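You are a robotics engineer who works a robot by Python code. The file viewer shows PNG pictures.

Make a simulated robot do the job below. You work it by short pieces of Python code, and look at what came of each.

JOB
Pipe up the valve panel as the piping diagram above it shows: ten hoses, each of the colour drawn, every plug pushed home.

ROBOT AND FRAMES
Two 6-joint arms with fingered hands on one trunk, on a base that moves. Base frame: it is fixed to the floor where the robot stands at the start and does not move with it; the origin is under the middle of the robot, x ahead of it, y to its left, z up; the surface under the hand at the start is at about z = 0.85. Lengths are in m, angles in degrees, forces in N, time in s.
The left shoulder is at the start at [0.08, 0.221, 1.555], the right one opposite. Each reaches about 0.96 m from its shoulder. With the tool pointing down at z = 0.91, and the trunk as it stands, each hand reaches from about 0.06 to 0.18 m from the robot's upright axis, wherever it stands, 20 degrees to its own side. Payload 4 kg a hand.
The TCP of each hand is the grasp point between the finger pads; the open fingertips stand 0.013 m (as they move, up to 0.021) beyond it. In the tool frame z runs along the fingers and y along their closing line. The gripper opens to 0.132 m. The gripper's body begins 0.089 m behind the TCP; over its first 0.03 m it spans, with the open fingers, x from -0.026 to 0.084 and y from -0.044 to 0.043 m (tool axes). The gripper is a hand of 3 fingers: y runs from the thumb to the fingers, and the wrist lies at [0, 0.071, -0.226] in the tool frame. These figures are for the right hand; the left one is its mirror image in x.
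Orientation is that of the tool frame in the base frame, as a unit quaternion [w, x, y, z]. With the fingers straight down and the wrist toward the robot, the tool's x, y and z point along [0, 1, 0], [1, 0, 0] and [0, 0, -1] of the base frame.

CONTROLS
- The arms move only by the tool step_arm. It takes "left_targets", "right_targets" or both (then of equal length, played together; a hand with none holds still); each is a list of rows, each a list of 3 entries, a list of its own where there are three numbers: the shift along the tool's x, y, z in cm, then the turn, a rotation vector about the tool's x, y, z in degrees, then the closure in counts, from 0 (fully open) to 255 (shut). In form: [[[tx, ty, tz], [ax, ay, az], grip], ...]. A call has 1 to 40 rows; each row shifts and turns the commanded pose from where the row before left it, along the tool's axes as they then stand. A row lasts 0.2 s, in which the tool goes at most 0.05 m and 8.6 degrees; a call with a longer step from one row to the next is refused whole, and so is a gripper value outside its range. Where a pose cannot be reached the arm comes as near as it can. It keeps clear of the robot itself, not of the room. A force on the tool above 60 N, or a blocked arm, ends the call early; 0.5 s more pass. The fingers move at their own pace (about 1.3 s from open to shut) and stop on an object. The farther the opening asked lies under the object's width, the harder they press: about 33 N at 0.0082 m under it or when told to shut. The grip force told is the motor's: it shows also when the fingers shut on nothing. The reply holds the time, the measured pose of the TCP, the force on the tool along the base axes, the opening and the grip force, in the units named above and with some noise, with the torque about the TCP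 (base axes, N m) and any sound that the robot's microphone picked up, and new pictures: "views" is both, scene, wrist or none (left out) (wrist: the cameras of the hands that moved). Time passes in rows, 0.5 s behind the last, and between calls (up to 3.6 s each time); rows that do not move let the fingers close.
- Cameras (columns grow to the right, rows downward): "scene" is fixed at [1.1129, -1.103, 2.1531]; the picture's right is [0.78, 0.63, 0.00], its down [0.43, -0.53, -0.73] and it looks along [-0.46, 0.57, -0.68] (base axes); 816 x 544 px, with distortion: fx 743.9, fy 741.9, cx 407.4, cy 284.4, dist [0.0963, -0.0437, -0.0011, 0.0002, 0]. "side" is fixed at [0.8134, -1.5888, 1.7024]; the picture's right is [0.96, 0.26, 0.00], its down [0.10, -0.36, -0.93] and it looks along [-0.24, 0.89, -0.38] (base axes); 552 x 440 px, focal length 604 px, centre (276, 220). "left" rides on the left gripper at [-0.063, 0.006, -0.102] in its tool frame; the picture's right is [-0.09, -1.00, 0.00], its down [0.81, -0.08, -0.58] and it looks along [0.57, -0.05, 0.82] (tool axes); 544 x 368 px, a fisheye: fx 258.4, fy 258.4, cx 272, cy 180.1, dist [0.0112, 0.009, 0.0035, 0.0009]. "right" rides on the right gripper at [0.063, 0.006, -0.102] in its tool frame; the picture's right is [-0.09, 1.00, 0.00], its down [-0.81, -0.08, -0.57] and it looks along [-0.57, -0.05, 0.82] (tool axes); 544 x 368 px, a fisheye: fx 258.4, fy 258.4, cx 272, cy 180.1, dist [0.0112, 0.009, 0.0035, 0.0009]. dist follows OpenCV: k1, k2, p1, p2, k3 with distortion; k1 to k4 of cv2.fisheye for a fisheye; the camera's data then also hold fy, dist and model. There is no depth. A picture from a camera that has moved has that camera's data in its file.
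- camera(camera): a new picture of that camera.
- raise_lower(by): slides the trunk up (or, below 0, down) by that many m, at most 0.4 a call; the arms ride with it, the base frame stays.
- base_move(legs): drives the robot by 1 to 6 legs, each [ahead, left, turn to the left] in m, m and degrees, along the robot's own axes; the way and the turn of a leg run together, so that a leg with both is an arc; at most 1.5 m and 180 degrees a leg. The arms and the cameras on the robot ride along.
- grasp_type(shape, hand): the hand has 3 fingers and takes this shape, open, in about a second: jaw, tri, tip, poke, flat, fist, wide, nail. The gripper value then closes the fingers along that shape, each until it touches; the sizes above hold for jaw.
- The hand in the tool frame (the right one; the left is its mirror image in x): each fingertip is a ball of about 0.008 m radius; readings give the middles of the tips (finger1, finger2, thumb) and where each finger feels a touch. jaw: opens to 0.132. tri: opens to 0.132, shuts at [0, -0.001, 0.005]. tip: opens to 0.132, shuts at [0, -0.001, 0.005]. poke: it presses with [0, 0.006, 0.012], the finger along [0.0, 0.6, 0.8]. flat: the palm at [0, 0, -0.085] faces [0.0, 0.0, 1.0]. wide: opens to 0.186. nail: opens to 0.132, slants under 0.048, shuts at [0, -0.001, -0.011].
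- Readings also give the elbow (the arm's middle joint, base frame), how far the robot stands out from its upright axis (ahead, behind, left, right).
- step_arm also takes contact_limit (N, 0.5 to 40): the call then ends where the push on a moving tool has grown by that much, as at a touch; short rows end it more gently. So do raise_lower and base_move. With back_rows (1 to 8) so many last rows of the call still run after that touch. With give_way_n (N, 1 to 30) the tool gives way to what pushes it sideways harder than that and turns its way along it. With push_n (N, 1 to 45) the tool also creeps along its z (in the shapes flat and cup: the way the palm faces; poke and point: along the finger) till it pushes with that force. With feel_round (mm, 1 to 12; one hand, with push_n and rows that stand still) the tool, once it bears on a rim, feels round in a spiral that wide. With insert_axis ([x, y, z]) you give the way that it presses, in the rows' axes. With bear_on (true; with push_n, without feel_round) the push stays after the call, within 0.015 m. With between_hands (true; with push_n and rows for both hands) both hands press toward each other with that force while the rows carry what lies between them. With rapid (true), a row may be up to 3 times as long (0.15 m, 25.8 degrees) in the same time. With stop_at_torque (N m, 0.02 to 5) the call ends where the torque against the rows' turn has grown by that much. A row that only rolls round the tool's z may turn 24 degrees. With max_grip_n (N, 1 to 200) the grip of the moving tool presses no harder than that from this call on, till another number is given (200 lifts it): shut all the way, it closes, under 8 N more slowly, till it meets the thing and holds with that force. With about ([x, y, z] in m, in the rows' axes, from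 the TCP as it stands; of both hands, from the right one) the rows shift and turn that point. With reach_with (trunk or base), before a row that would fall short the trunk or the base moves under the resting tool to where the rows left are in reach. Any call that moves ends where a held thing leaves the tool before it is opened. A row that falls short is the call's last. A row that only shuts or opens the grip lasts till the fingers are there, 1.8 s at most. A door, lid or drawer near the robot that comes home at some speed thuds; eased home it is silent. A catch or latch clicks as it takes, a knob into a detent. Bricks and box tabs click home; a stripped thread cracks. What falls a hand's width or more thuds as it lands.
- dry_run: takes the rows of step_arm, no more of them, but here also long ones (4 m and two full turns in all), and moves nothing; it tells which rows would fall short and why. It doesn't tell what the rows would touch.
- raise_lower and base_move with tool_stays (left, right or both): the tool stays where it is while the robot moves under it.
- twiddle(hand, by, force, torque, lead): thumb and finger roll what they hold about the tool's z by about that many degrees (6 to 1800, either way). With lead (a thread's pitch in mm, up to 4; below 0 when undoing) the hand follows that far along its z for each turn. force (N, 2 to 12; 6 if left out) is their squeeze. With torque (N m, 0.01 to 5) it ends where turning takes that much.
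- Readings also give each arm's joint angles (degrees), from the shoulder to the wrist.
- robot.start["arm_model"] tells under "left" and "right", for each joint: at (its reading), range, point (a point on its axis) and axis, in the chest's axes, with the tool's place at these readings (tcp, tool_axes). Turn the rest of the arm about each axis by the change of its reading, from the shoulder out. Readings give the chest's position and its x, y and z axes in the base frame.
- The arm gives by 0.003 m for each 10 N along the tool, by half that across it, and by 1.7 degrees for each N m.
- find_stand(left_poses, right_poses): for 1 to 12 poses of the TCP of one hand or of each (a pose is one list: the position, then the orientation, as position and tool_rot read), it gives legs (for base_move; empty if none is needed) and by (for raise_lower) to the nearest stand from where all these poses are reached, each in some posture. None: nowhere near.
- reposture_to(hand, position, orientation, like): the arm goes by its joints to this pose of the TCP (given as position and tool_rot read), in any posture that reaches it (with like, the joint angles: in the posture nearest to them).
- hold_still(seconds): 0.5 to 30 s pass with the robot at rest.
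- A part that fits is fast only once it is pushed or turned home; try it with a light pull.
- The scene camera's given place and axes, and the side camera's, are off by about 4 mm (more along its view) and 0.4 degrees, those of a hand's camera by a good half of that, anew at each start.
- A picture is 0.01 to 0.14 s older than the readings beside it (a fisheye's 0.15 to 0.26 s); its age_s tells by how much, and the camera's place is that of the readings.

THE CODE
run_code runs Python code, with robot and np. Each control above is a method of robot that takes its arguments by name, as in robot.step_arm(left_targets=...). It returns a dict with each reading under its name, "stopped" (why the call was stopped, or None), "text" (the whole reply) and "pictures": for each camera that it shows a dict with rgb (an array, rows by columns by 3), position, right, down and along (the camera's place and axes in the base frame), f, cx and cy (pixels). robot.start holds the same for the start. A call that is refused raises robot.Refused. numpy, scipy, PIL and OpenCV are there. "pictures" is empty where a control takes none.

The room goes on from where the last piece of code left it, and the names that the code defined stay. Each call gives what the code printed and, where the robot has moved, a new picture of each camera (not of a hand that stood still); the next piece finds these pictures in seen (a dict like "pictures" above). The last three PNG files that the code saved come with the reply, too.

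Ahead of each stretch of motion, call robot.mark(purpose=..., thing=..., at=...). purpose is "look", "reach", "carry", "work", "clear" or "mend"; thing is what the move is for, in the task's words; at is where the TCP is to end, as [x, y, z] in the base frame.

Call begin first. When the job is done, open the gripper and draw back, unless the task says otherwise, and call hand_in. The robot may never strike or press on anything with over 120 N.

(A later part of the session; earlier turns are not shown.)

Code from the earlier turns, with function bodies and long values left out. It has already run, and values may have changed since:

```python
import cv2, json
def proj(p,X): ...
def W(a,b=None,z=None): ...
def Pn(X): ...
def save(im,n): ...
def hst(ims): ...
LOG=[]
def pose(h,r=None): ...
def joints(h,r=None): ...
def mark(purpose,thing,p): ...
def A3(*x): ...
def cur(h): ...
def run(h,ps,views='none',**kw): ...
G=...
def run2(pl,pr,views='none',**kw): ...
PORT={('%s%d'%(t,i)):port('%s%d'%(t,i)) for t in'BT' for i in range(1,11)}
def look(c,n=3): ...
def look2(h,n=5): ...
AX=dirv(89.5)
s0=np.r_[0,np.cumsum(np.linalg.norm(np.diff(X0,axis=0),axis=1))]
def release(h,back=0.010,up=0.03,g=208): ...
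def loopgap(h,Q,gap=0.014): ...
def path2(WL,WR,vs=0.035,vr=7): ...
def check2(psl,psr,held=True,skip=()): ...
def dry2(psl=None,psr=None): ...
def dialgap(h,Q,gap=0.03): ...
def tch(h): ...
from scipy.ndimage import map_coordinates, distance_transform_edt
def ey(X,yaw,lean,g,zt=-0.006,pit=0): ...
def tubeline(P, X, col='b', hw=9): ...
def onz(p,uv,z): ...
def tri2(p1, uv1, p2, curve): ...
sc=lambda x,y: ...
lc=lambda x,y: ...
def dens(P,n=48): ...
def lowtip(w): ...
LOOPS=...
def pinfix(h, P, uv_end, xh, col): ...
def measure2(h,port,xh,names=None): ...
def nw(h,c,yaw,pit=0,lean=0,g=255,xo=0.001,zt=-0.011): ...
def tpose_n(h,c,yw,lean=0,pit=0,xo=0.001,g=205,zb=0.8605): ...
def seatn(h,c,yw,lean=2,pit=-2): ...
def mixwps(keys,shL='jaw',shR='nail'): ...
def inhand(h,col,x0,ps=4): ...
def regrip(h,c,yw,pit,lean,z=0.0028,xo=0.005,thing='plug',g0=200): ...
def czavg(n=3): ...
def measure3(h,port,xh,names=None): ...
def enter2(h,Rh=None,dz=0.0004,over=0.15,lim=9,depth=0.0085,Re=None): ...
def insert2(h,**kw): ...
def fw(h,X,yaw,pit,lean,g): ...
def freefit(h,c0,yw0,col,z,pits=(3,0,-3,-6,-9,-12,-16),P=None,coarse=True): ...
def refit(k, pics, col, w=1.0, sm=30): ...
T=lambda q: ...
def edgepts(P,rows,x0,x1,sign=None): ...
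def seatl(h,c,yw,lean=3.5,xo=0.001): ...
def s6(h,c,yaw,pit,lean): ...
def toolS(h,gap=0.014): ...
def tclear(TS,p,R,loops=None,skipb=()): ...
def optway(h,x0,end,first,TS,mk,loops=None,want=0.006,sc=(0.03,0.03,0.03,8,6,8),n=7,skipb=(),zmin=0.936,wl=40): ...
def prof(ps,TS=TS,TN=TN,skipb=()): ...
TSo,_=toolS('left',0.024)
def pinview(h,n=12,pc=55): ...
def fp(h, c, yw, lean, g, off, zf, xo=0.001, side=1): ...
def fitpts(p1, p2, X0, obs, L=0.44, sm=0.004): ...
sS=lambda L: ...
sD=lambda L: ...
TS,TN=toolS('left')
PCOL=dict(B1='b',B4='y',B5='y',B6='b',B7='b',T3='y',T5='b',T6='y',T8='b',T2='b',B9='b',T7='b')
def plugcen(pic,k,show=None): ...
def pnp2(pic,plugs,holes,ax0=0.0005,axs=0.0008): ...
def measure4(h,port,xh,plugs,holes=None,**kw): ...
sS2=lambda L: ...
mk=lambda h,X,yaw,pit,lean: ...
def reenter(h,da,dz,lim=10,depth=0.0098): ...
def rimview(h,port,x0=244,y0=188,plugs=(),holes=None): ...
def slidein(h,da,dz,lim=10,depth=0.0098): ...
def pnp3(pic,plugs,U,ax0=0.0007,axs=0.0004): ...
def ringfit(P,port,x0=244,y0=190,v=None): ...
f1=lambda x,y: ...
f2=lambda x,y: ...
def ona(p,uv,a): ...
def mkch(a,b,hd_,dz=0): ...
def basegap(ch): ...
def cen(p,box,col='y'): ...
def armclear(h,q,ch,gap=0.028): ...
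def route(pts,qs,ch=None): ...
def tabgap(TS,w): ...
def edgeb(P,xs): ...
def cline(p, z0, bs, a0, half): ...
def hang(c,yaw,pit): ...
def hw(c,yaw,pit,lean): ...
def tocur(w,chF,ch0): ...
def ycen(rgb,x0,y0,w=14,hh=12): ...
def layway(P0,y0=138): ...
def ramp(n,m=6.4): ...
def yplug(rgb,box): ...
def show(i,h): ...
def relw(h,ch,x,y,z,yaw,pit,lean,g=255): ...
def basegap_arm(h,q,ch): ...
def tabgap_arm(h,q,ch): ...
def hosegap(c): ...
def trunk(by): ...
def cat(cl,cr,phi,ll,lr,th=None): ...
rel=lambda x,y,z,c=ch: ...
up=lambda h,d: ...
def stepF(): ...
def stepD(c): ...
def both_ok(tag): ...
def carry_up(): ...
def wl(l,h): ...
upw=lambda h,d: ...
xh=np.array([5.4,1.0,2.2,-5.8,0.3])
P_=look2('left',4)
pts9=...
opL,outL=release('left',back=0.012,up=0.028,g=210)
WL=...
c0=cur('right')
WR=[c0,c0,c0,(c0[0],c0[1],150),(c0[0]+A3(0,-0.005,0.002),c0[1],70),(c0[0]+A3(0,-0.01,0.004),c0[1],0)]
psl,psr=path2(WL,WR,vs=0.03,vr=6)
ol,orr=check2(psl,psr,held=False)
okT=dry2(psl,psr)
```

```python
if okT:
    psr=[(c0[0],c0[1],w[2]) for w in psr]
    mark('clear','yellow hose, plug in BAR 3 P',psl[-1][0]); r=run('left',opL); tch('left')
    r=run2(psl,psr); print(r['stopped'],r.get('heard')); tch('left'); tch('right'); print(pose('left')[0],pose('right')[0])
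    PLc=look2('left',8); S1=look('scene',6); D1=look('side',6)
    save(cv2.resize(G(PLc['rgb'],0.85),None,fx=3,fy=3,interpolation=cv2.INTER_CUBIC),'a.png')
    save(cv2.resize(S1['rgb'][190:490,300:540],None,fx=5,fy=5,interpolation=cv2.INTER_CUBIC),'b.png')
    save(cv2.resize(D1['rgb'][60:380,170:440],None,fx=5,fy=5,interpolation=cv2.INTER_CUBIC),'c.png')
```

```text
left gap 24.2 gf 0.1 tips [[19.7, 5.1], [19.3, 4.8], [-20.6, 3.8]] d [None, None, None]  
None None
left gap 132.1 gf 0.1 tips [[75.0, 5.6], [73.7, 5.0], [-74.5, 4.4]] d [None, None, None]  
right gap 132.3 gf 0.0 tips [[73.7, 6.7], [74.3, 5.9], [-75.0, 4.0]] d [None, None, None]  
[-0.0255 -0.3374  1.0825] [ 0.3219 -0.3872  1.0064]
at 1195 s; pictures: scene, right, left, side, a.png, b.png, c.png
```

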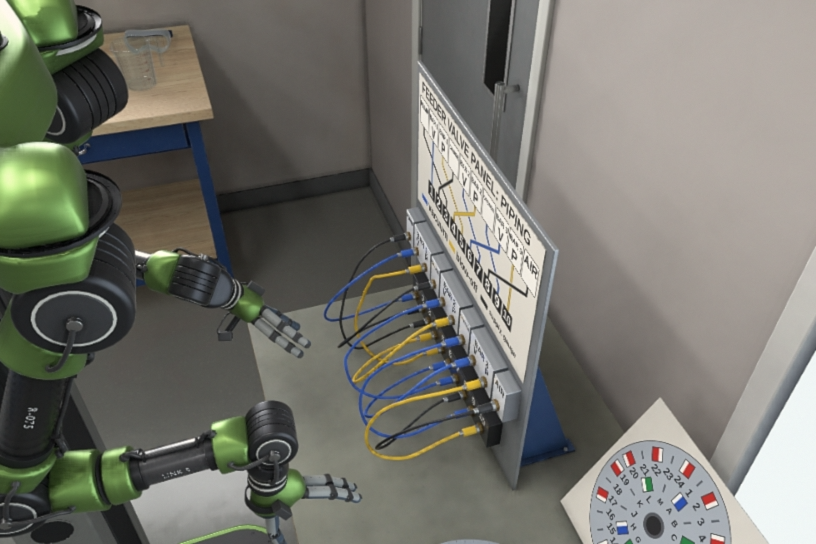

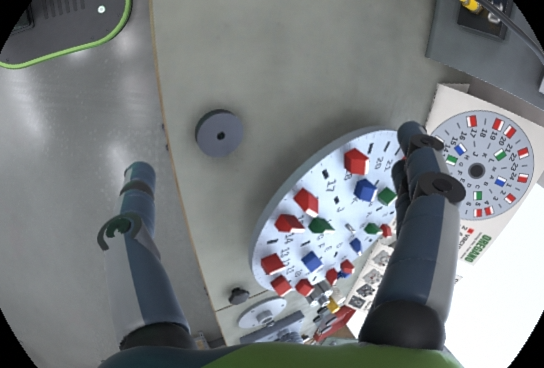

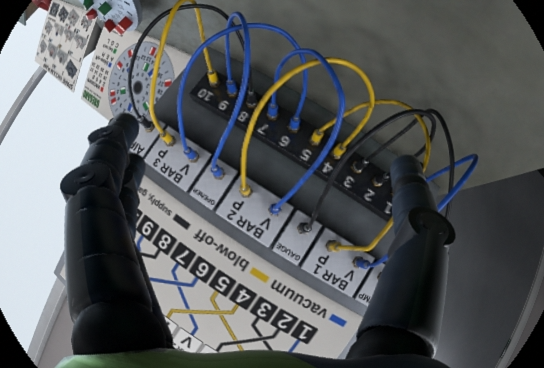

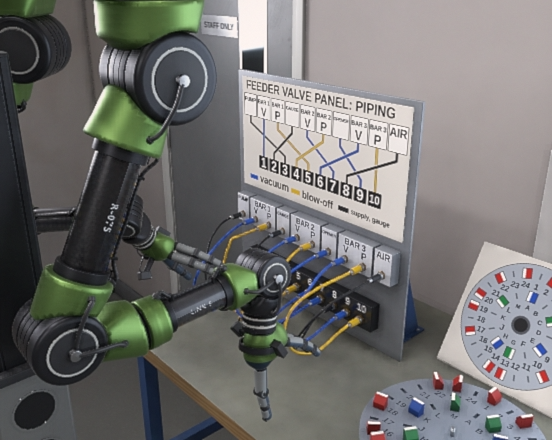

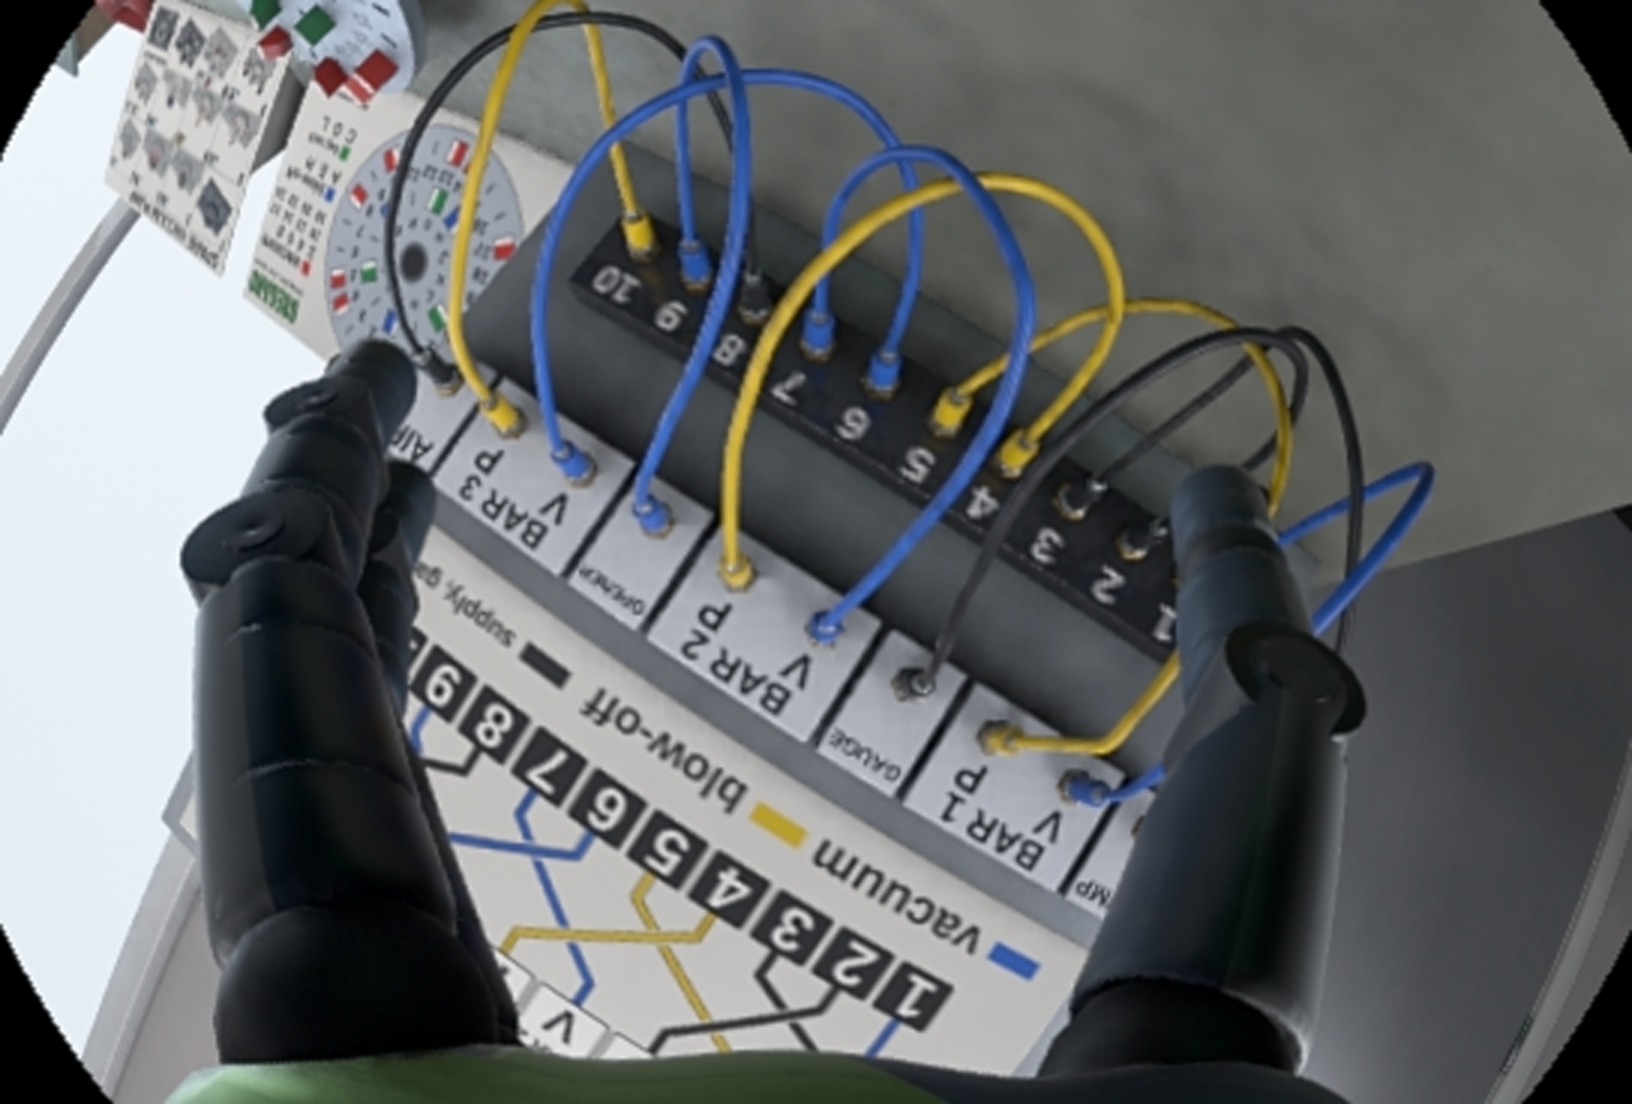

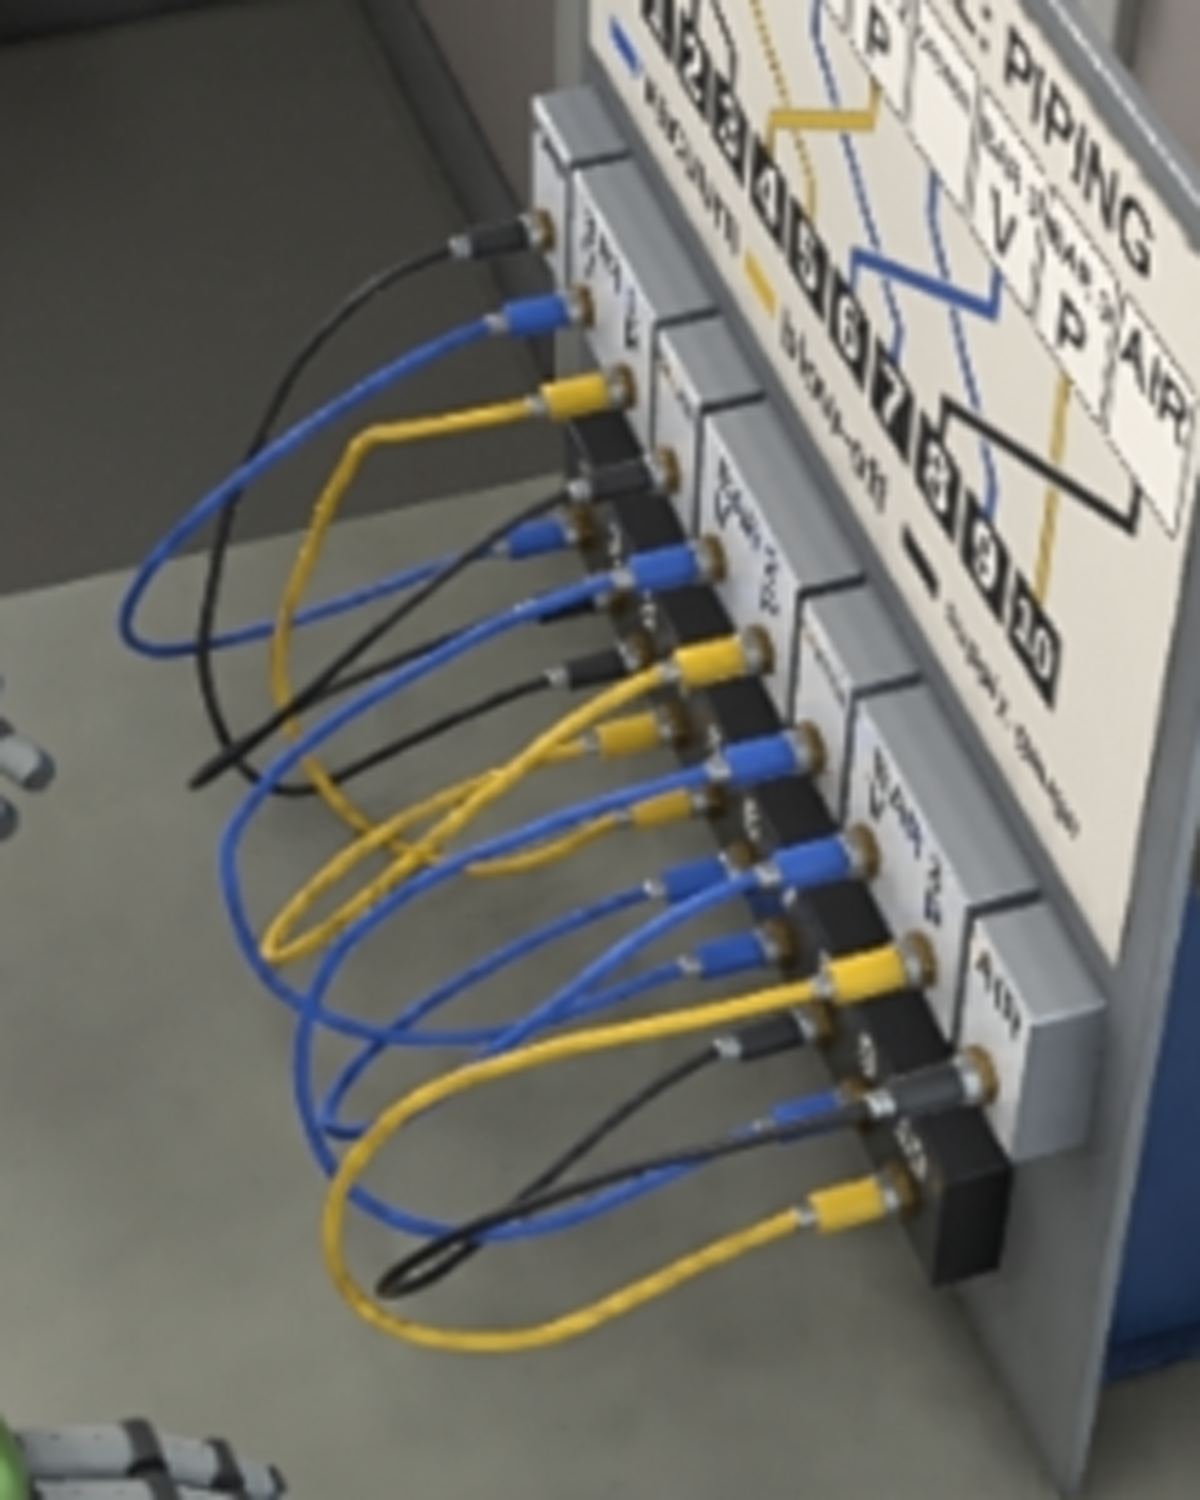

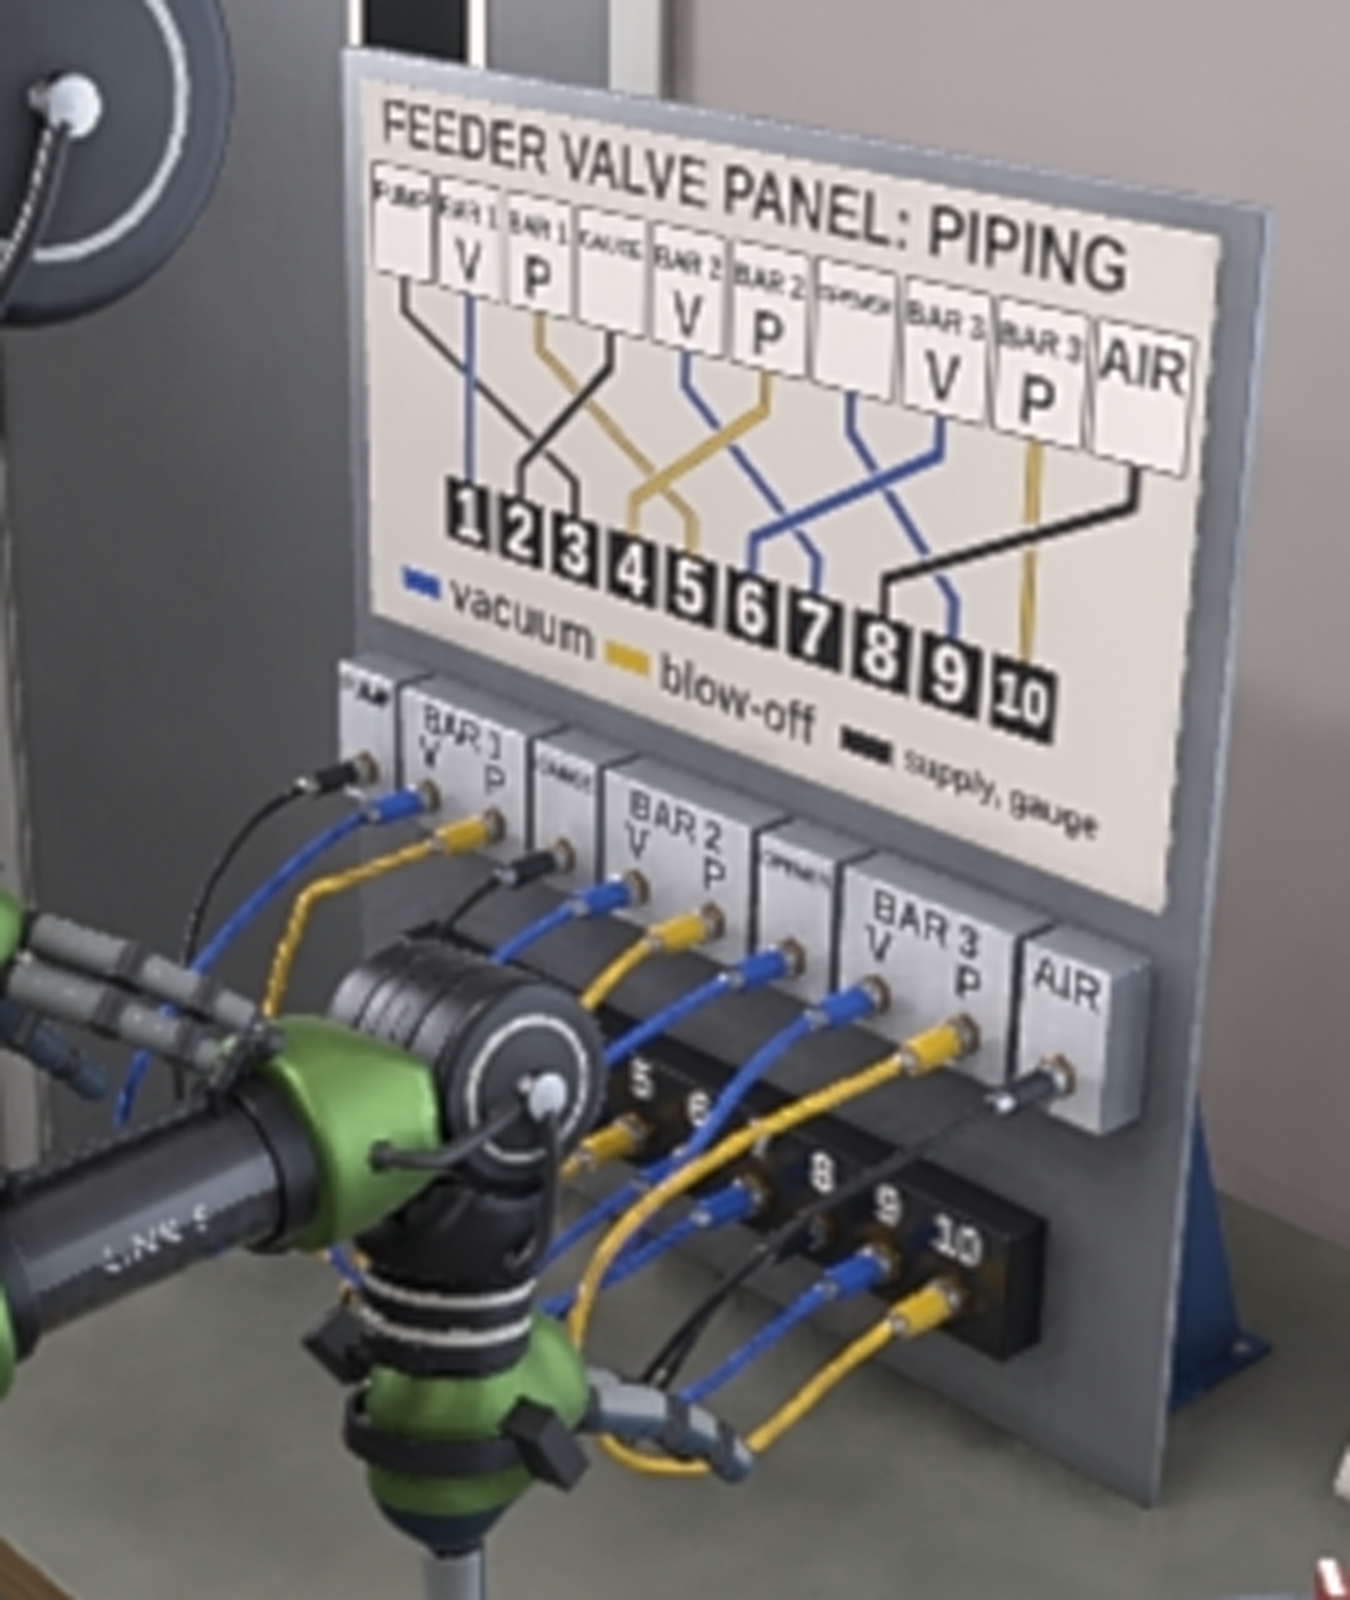

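```python
PCOL.update({'T9':'y','B10':'y'}); print(PCOL)
out={}
for k in PORT:
    o=[]
    for P_ in(S1,D1):
        try: pc=plugcen(P_,k)
        except Exception as e: pc=None
        if pc and pc[1]>0.6:
            u=(proj(P_,W(PORT[k]-0.014*AX))-proj(P_,W(PORT[k]-0.013*AX))); o.append((round(float(pc[0]@u/(u@u)),1),pc[1]))
        else: o.append(None)
    out[k]=o
for k,v in out.items(): print(k,PCOL[k],v)
s0=robot.start['pictures']
save(np.vstack([hst([s0['scene']['rgb'],s0['side']['rgb']]),hst([S1['rgb'],D1['rgb']])]),'a.png')
```

```text
{'B1': 'b', 'B4': 'y', 'B5': 'y', 'B6': 'b', 'B7': 'b', 'T3': 'y', 'T5': 'b', 'T6': 'y', 'T8': 'b', 'T2': 'b', 'B9': 'b', 'T7': 'b', 'B10': 'y', 'T9': 'y'}
B1 b [(-0.7, 0.9), None]
Traceback (most recent call last):
  File "code610", line 12, in <module>
    for k,v in out.items(): print(k,PCOL[k],v)
                                    ~~~~^^^
KeyError: 'B2'
at 1195 s; pictures: none, as the robot has not moved
```

```python
for k,v in out.items():
    if k in PCOL: print(k,PCOL[k],v)
def rearend(P_,k):
    # where, along the plug's axis, the bright ferrule begins (mm out from the port's face)
    s=np.arange(0.014,0.044,0.00025); uv=proj(P_,W(PORT[k][None]-s[:,None]*AX)); v=map_coordinates(P_['rgb'].astype(float).min(2),[uv[:,1],uv[:,0]],order=1)
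    w=np.clip(v-(v.min()+v.max())/2,0,None)*(s>0.02); return round(float((w*s).sum()/w.sum()*1000),1)
print({k:rearend(S1,k) for k in PORT})
s0=robot.start['pictures']
save(np.vstack([hst([s0['scene']['rgb'],s0['side']['rgb']]),hst([S1['rgb'],D1['rgb']])]),'a.png')
def strip_(P_,k):
    s=np.arange(-0.012,0.045,0.00025); t=np.arange(-0.012,0.012,0.00025); c_=Pn(P_['position'])-PORT[k]; n_=np.cross(AX,c_); n_/=np.linalg.norm(n_)
    X=PORT[k][None,None]-s[None,:,None]*AX+t[:,None,None]*n_; uv=proj(P_,W(X.reshape(-1,3))).reshape(len(t),len(s),2).astype(np.float32)
    im=G(cv2.remap(P_['rgb'],uv[...,0],uv[...,1],cv2.INTER_CUBIC),0.6).copy()
    for x in(0,0.026): im[:8,int((x+0.012)/0.00025)]=(255,0,0); im[-8:,int((x+0.012)/0.00025)]=(255,0,0)
    cv2.putText(im,k,(2,14),0,0.5,(0,255,0),1); return im
save(np.hstack([np.vstack([strip_(S1,p+str(i)) for i in range(1,11)]) for p in 'TB']),'b.png')
```

```text
B1 b [(-0.7, 0.9), None]
B4 y [(-1.0, 0.64), None]
B5 y [(-1.2, 0.74), (0.0, 0.74)]
B6 b [(-0.9, 0.69), None]
B7 b [None, (-1.1, 0.74)]
B9 b [None, (-0.9, 0.71)]
B10 y [None, (-1.9, 0.62)]
T2 b [(-0.1, 0.87), (1.9, 0.81)]
T3 y [(-0.2, 0.82), (0.4, 0.8)]
T5 b [(-0.6, 0.84), (0.6, 0.77)]
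T6 y [(-0.3, 0.77), (-0.3, 0.76)]
T7 b [(-0.9, 0.83), (0.1, 0.8)]
T8 b [(-0.7, 0.81), (-0.3, 0.77)]
T9 y [None, (-1.2, 0.77)]
{'B1': 28.8, 'B2': 36.6, 'B3': 30.3, 'B4': 30.4, 'B5': 33.0, 'B6': 30.6, 'B7': 30.0, 'B8': 29.7, 'B9': 30.6, 'B10': 30.3, 'T1': 29.8, 'T2': 29.8, 'T3': 30.5, 'T4': 29.9, 'T5': 29.4, 'T6': 29.6, 'T7': 29.0, 'T8': 29.7, 'T9': 30.1, 'T10': 29.3}
at 1195 s; pictures: a.png, b.png
```

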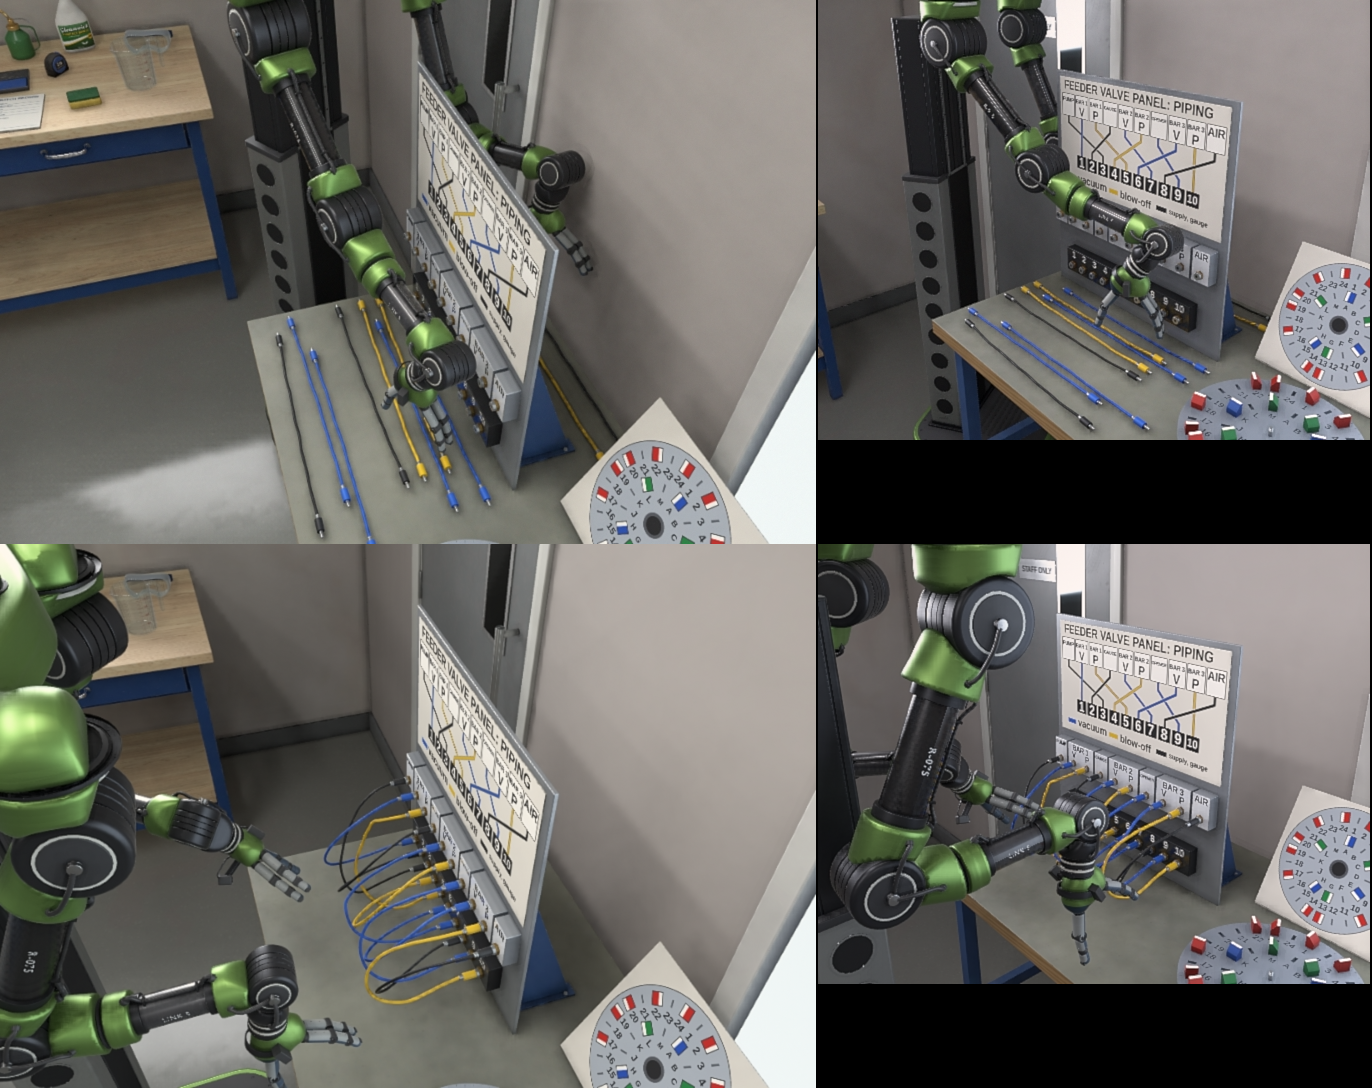

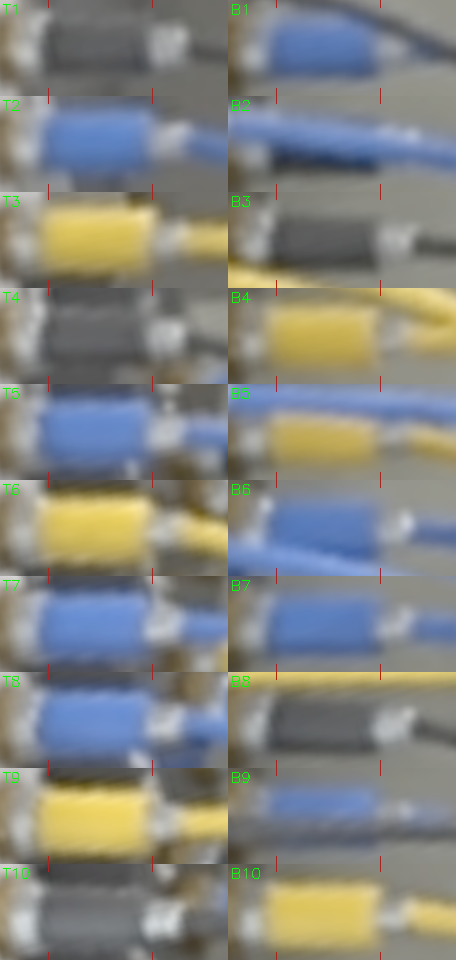

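```python
Pr=look2('right',4); print('disc centre now',onz(Pr,(220.5,135),0.865),'(earlier box a 0.345..0.41, b -0.40..-0.335)')
print('hands to loops',loopgap('left',[joints('left')],0.132)[:3],loopgap('right',[joints('right')],0.132)[:3])
print('largest logged force',max(np.linalg.norm(l[h+'_contact_force']) for l in LOG for h in('left','right')))
print([(l['clock'],l['heard']) for l in LOG if l.get('heard') and 'snap' not in l['heard']], sum(1 for l in LOG if l.get('heard') and 'snap' in l['heard']))
```

```text
disc centre now [ 0.376  -0.3687  0.865 ] (earlier box a 0.345..0.41, b -0.40..-0.335)
hands to loops (0.117, 'tip', 'h5') (0.118, 'tip', 'h9')
largest logged force 21.711978260858682
[(89.6, 'thud'), (247.7, 'thud'), (290.2, 'thud'), (306.5, 'thud'), (559.5, 'thud'), (1067.2, 'thud')] 20
at 1195 s; pictures: none, as the robot has not moved
```

Request:
hand_in()

```text
Handed in.
```

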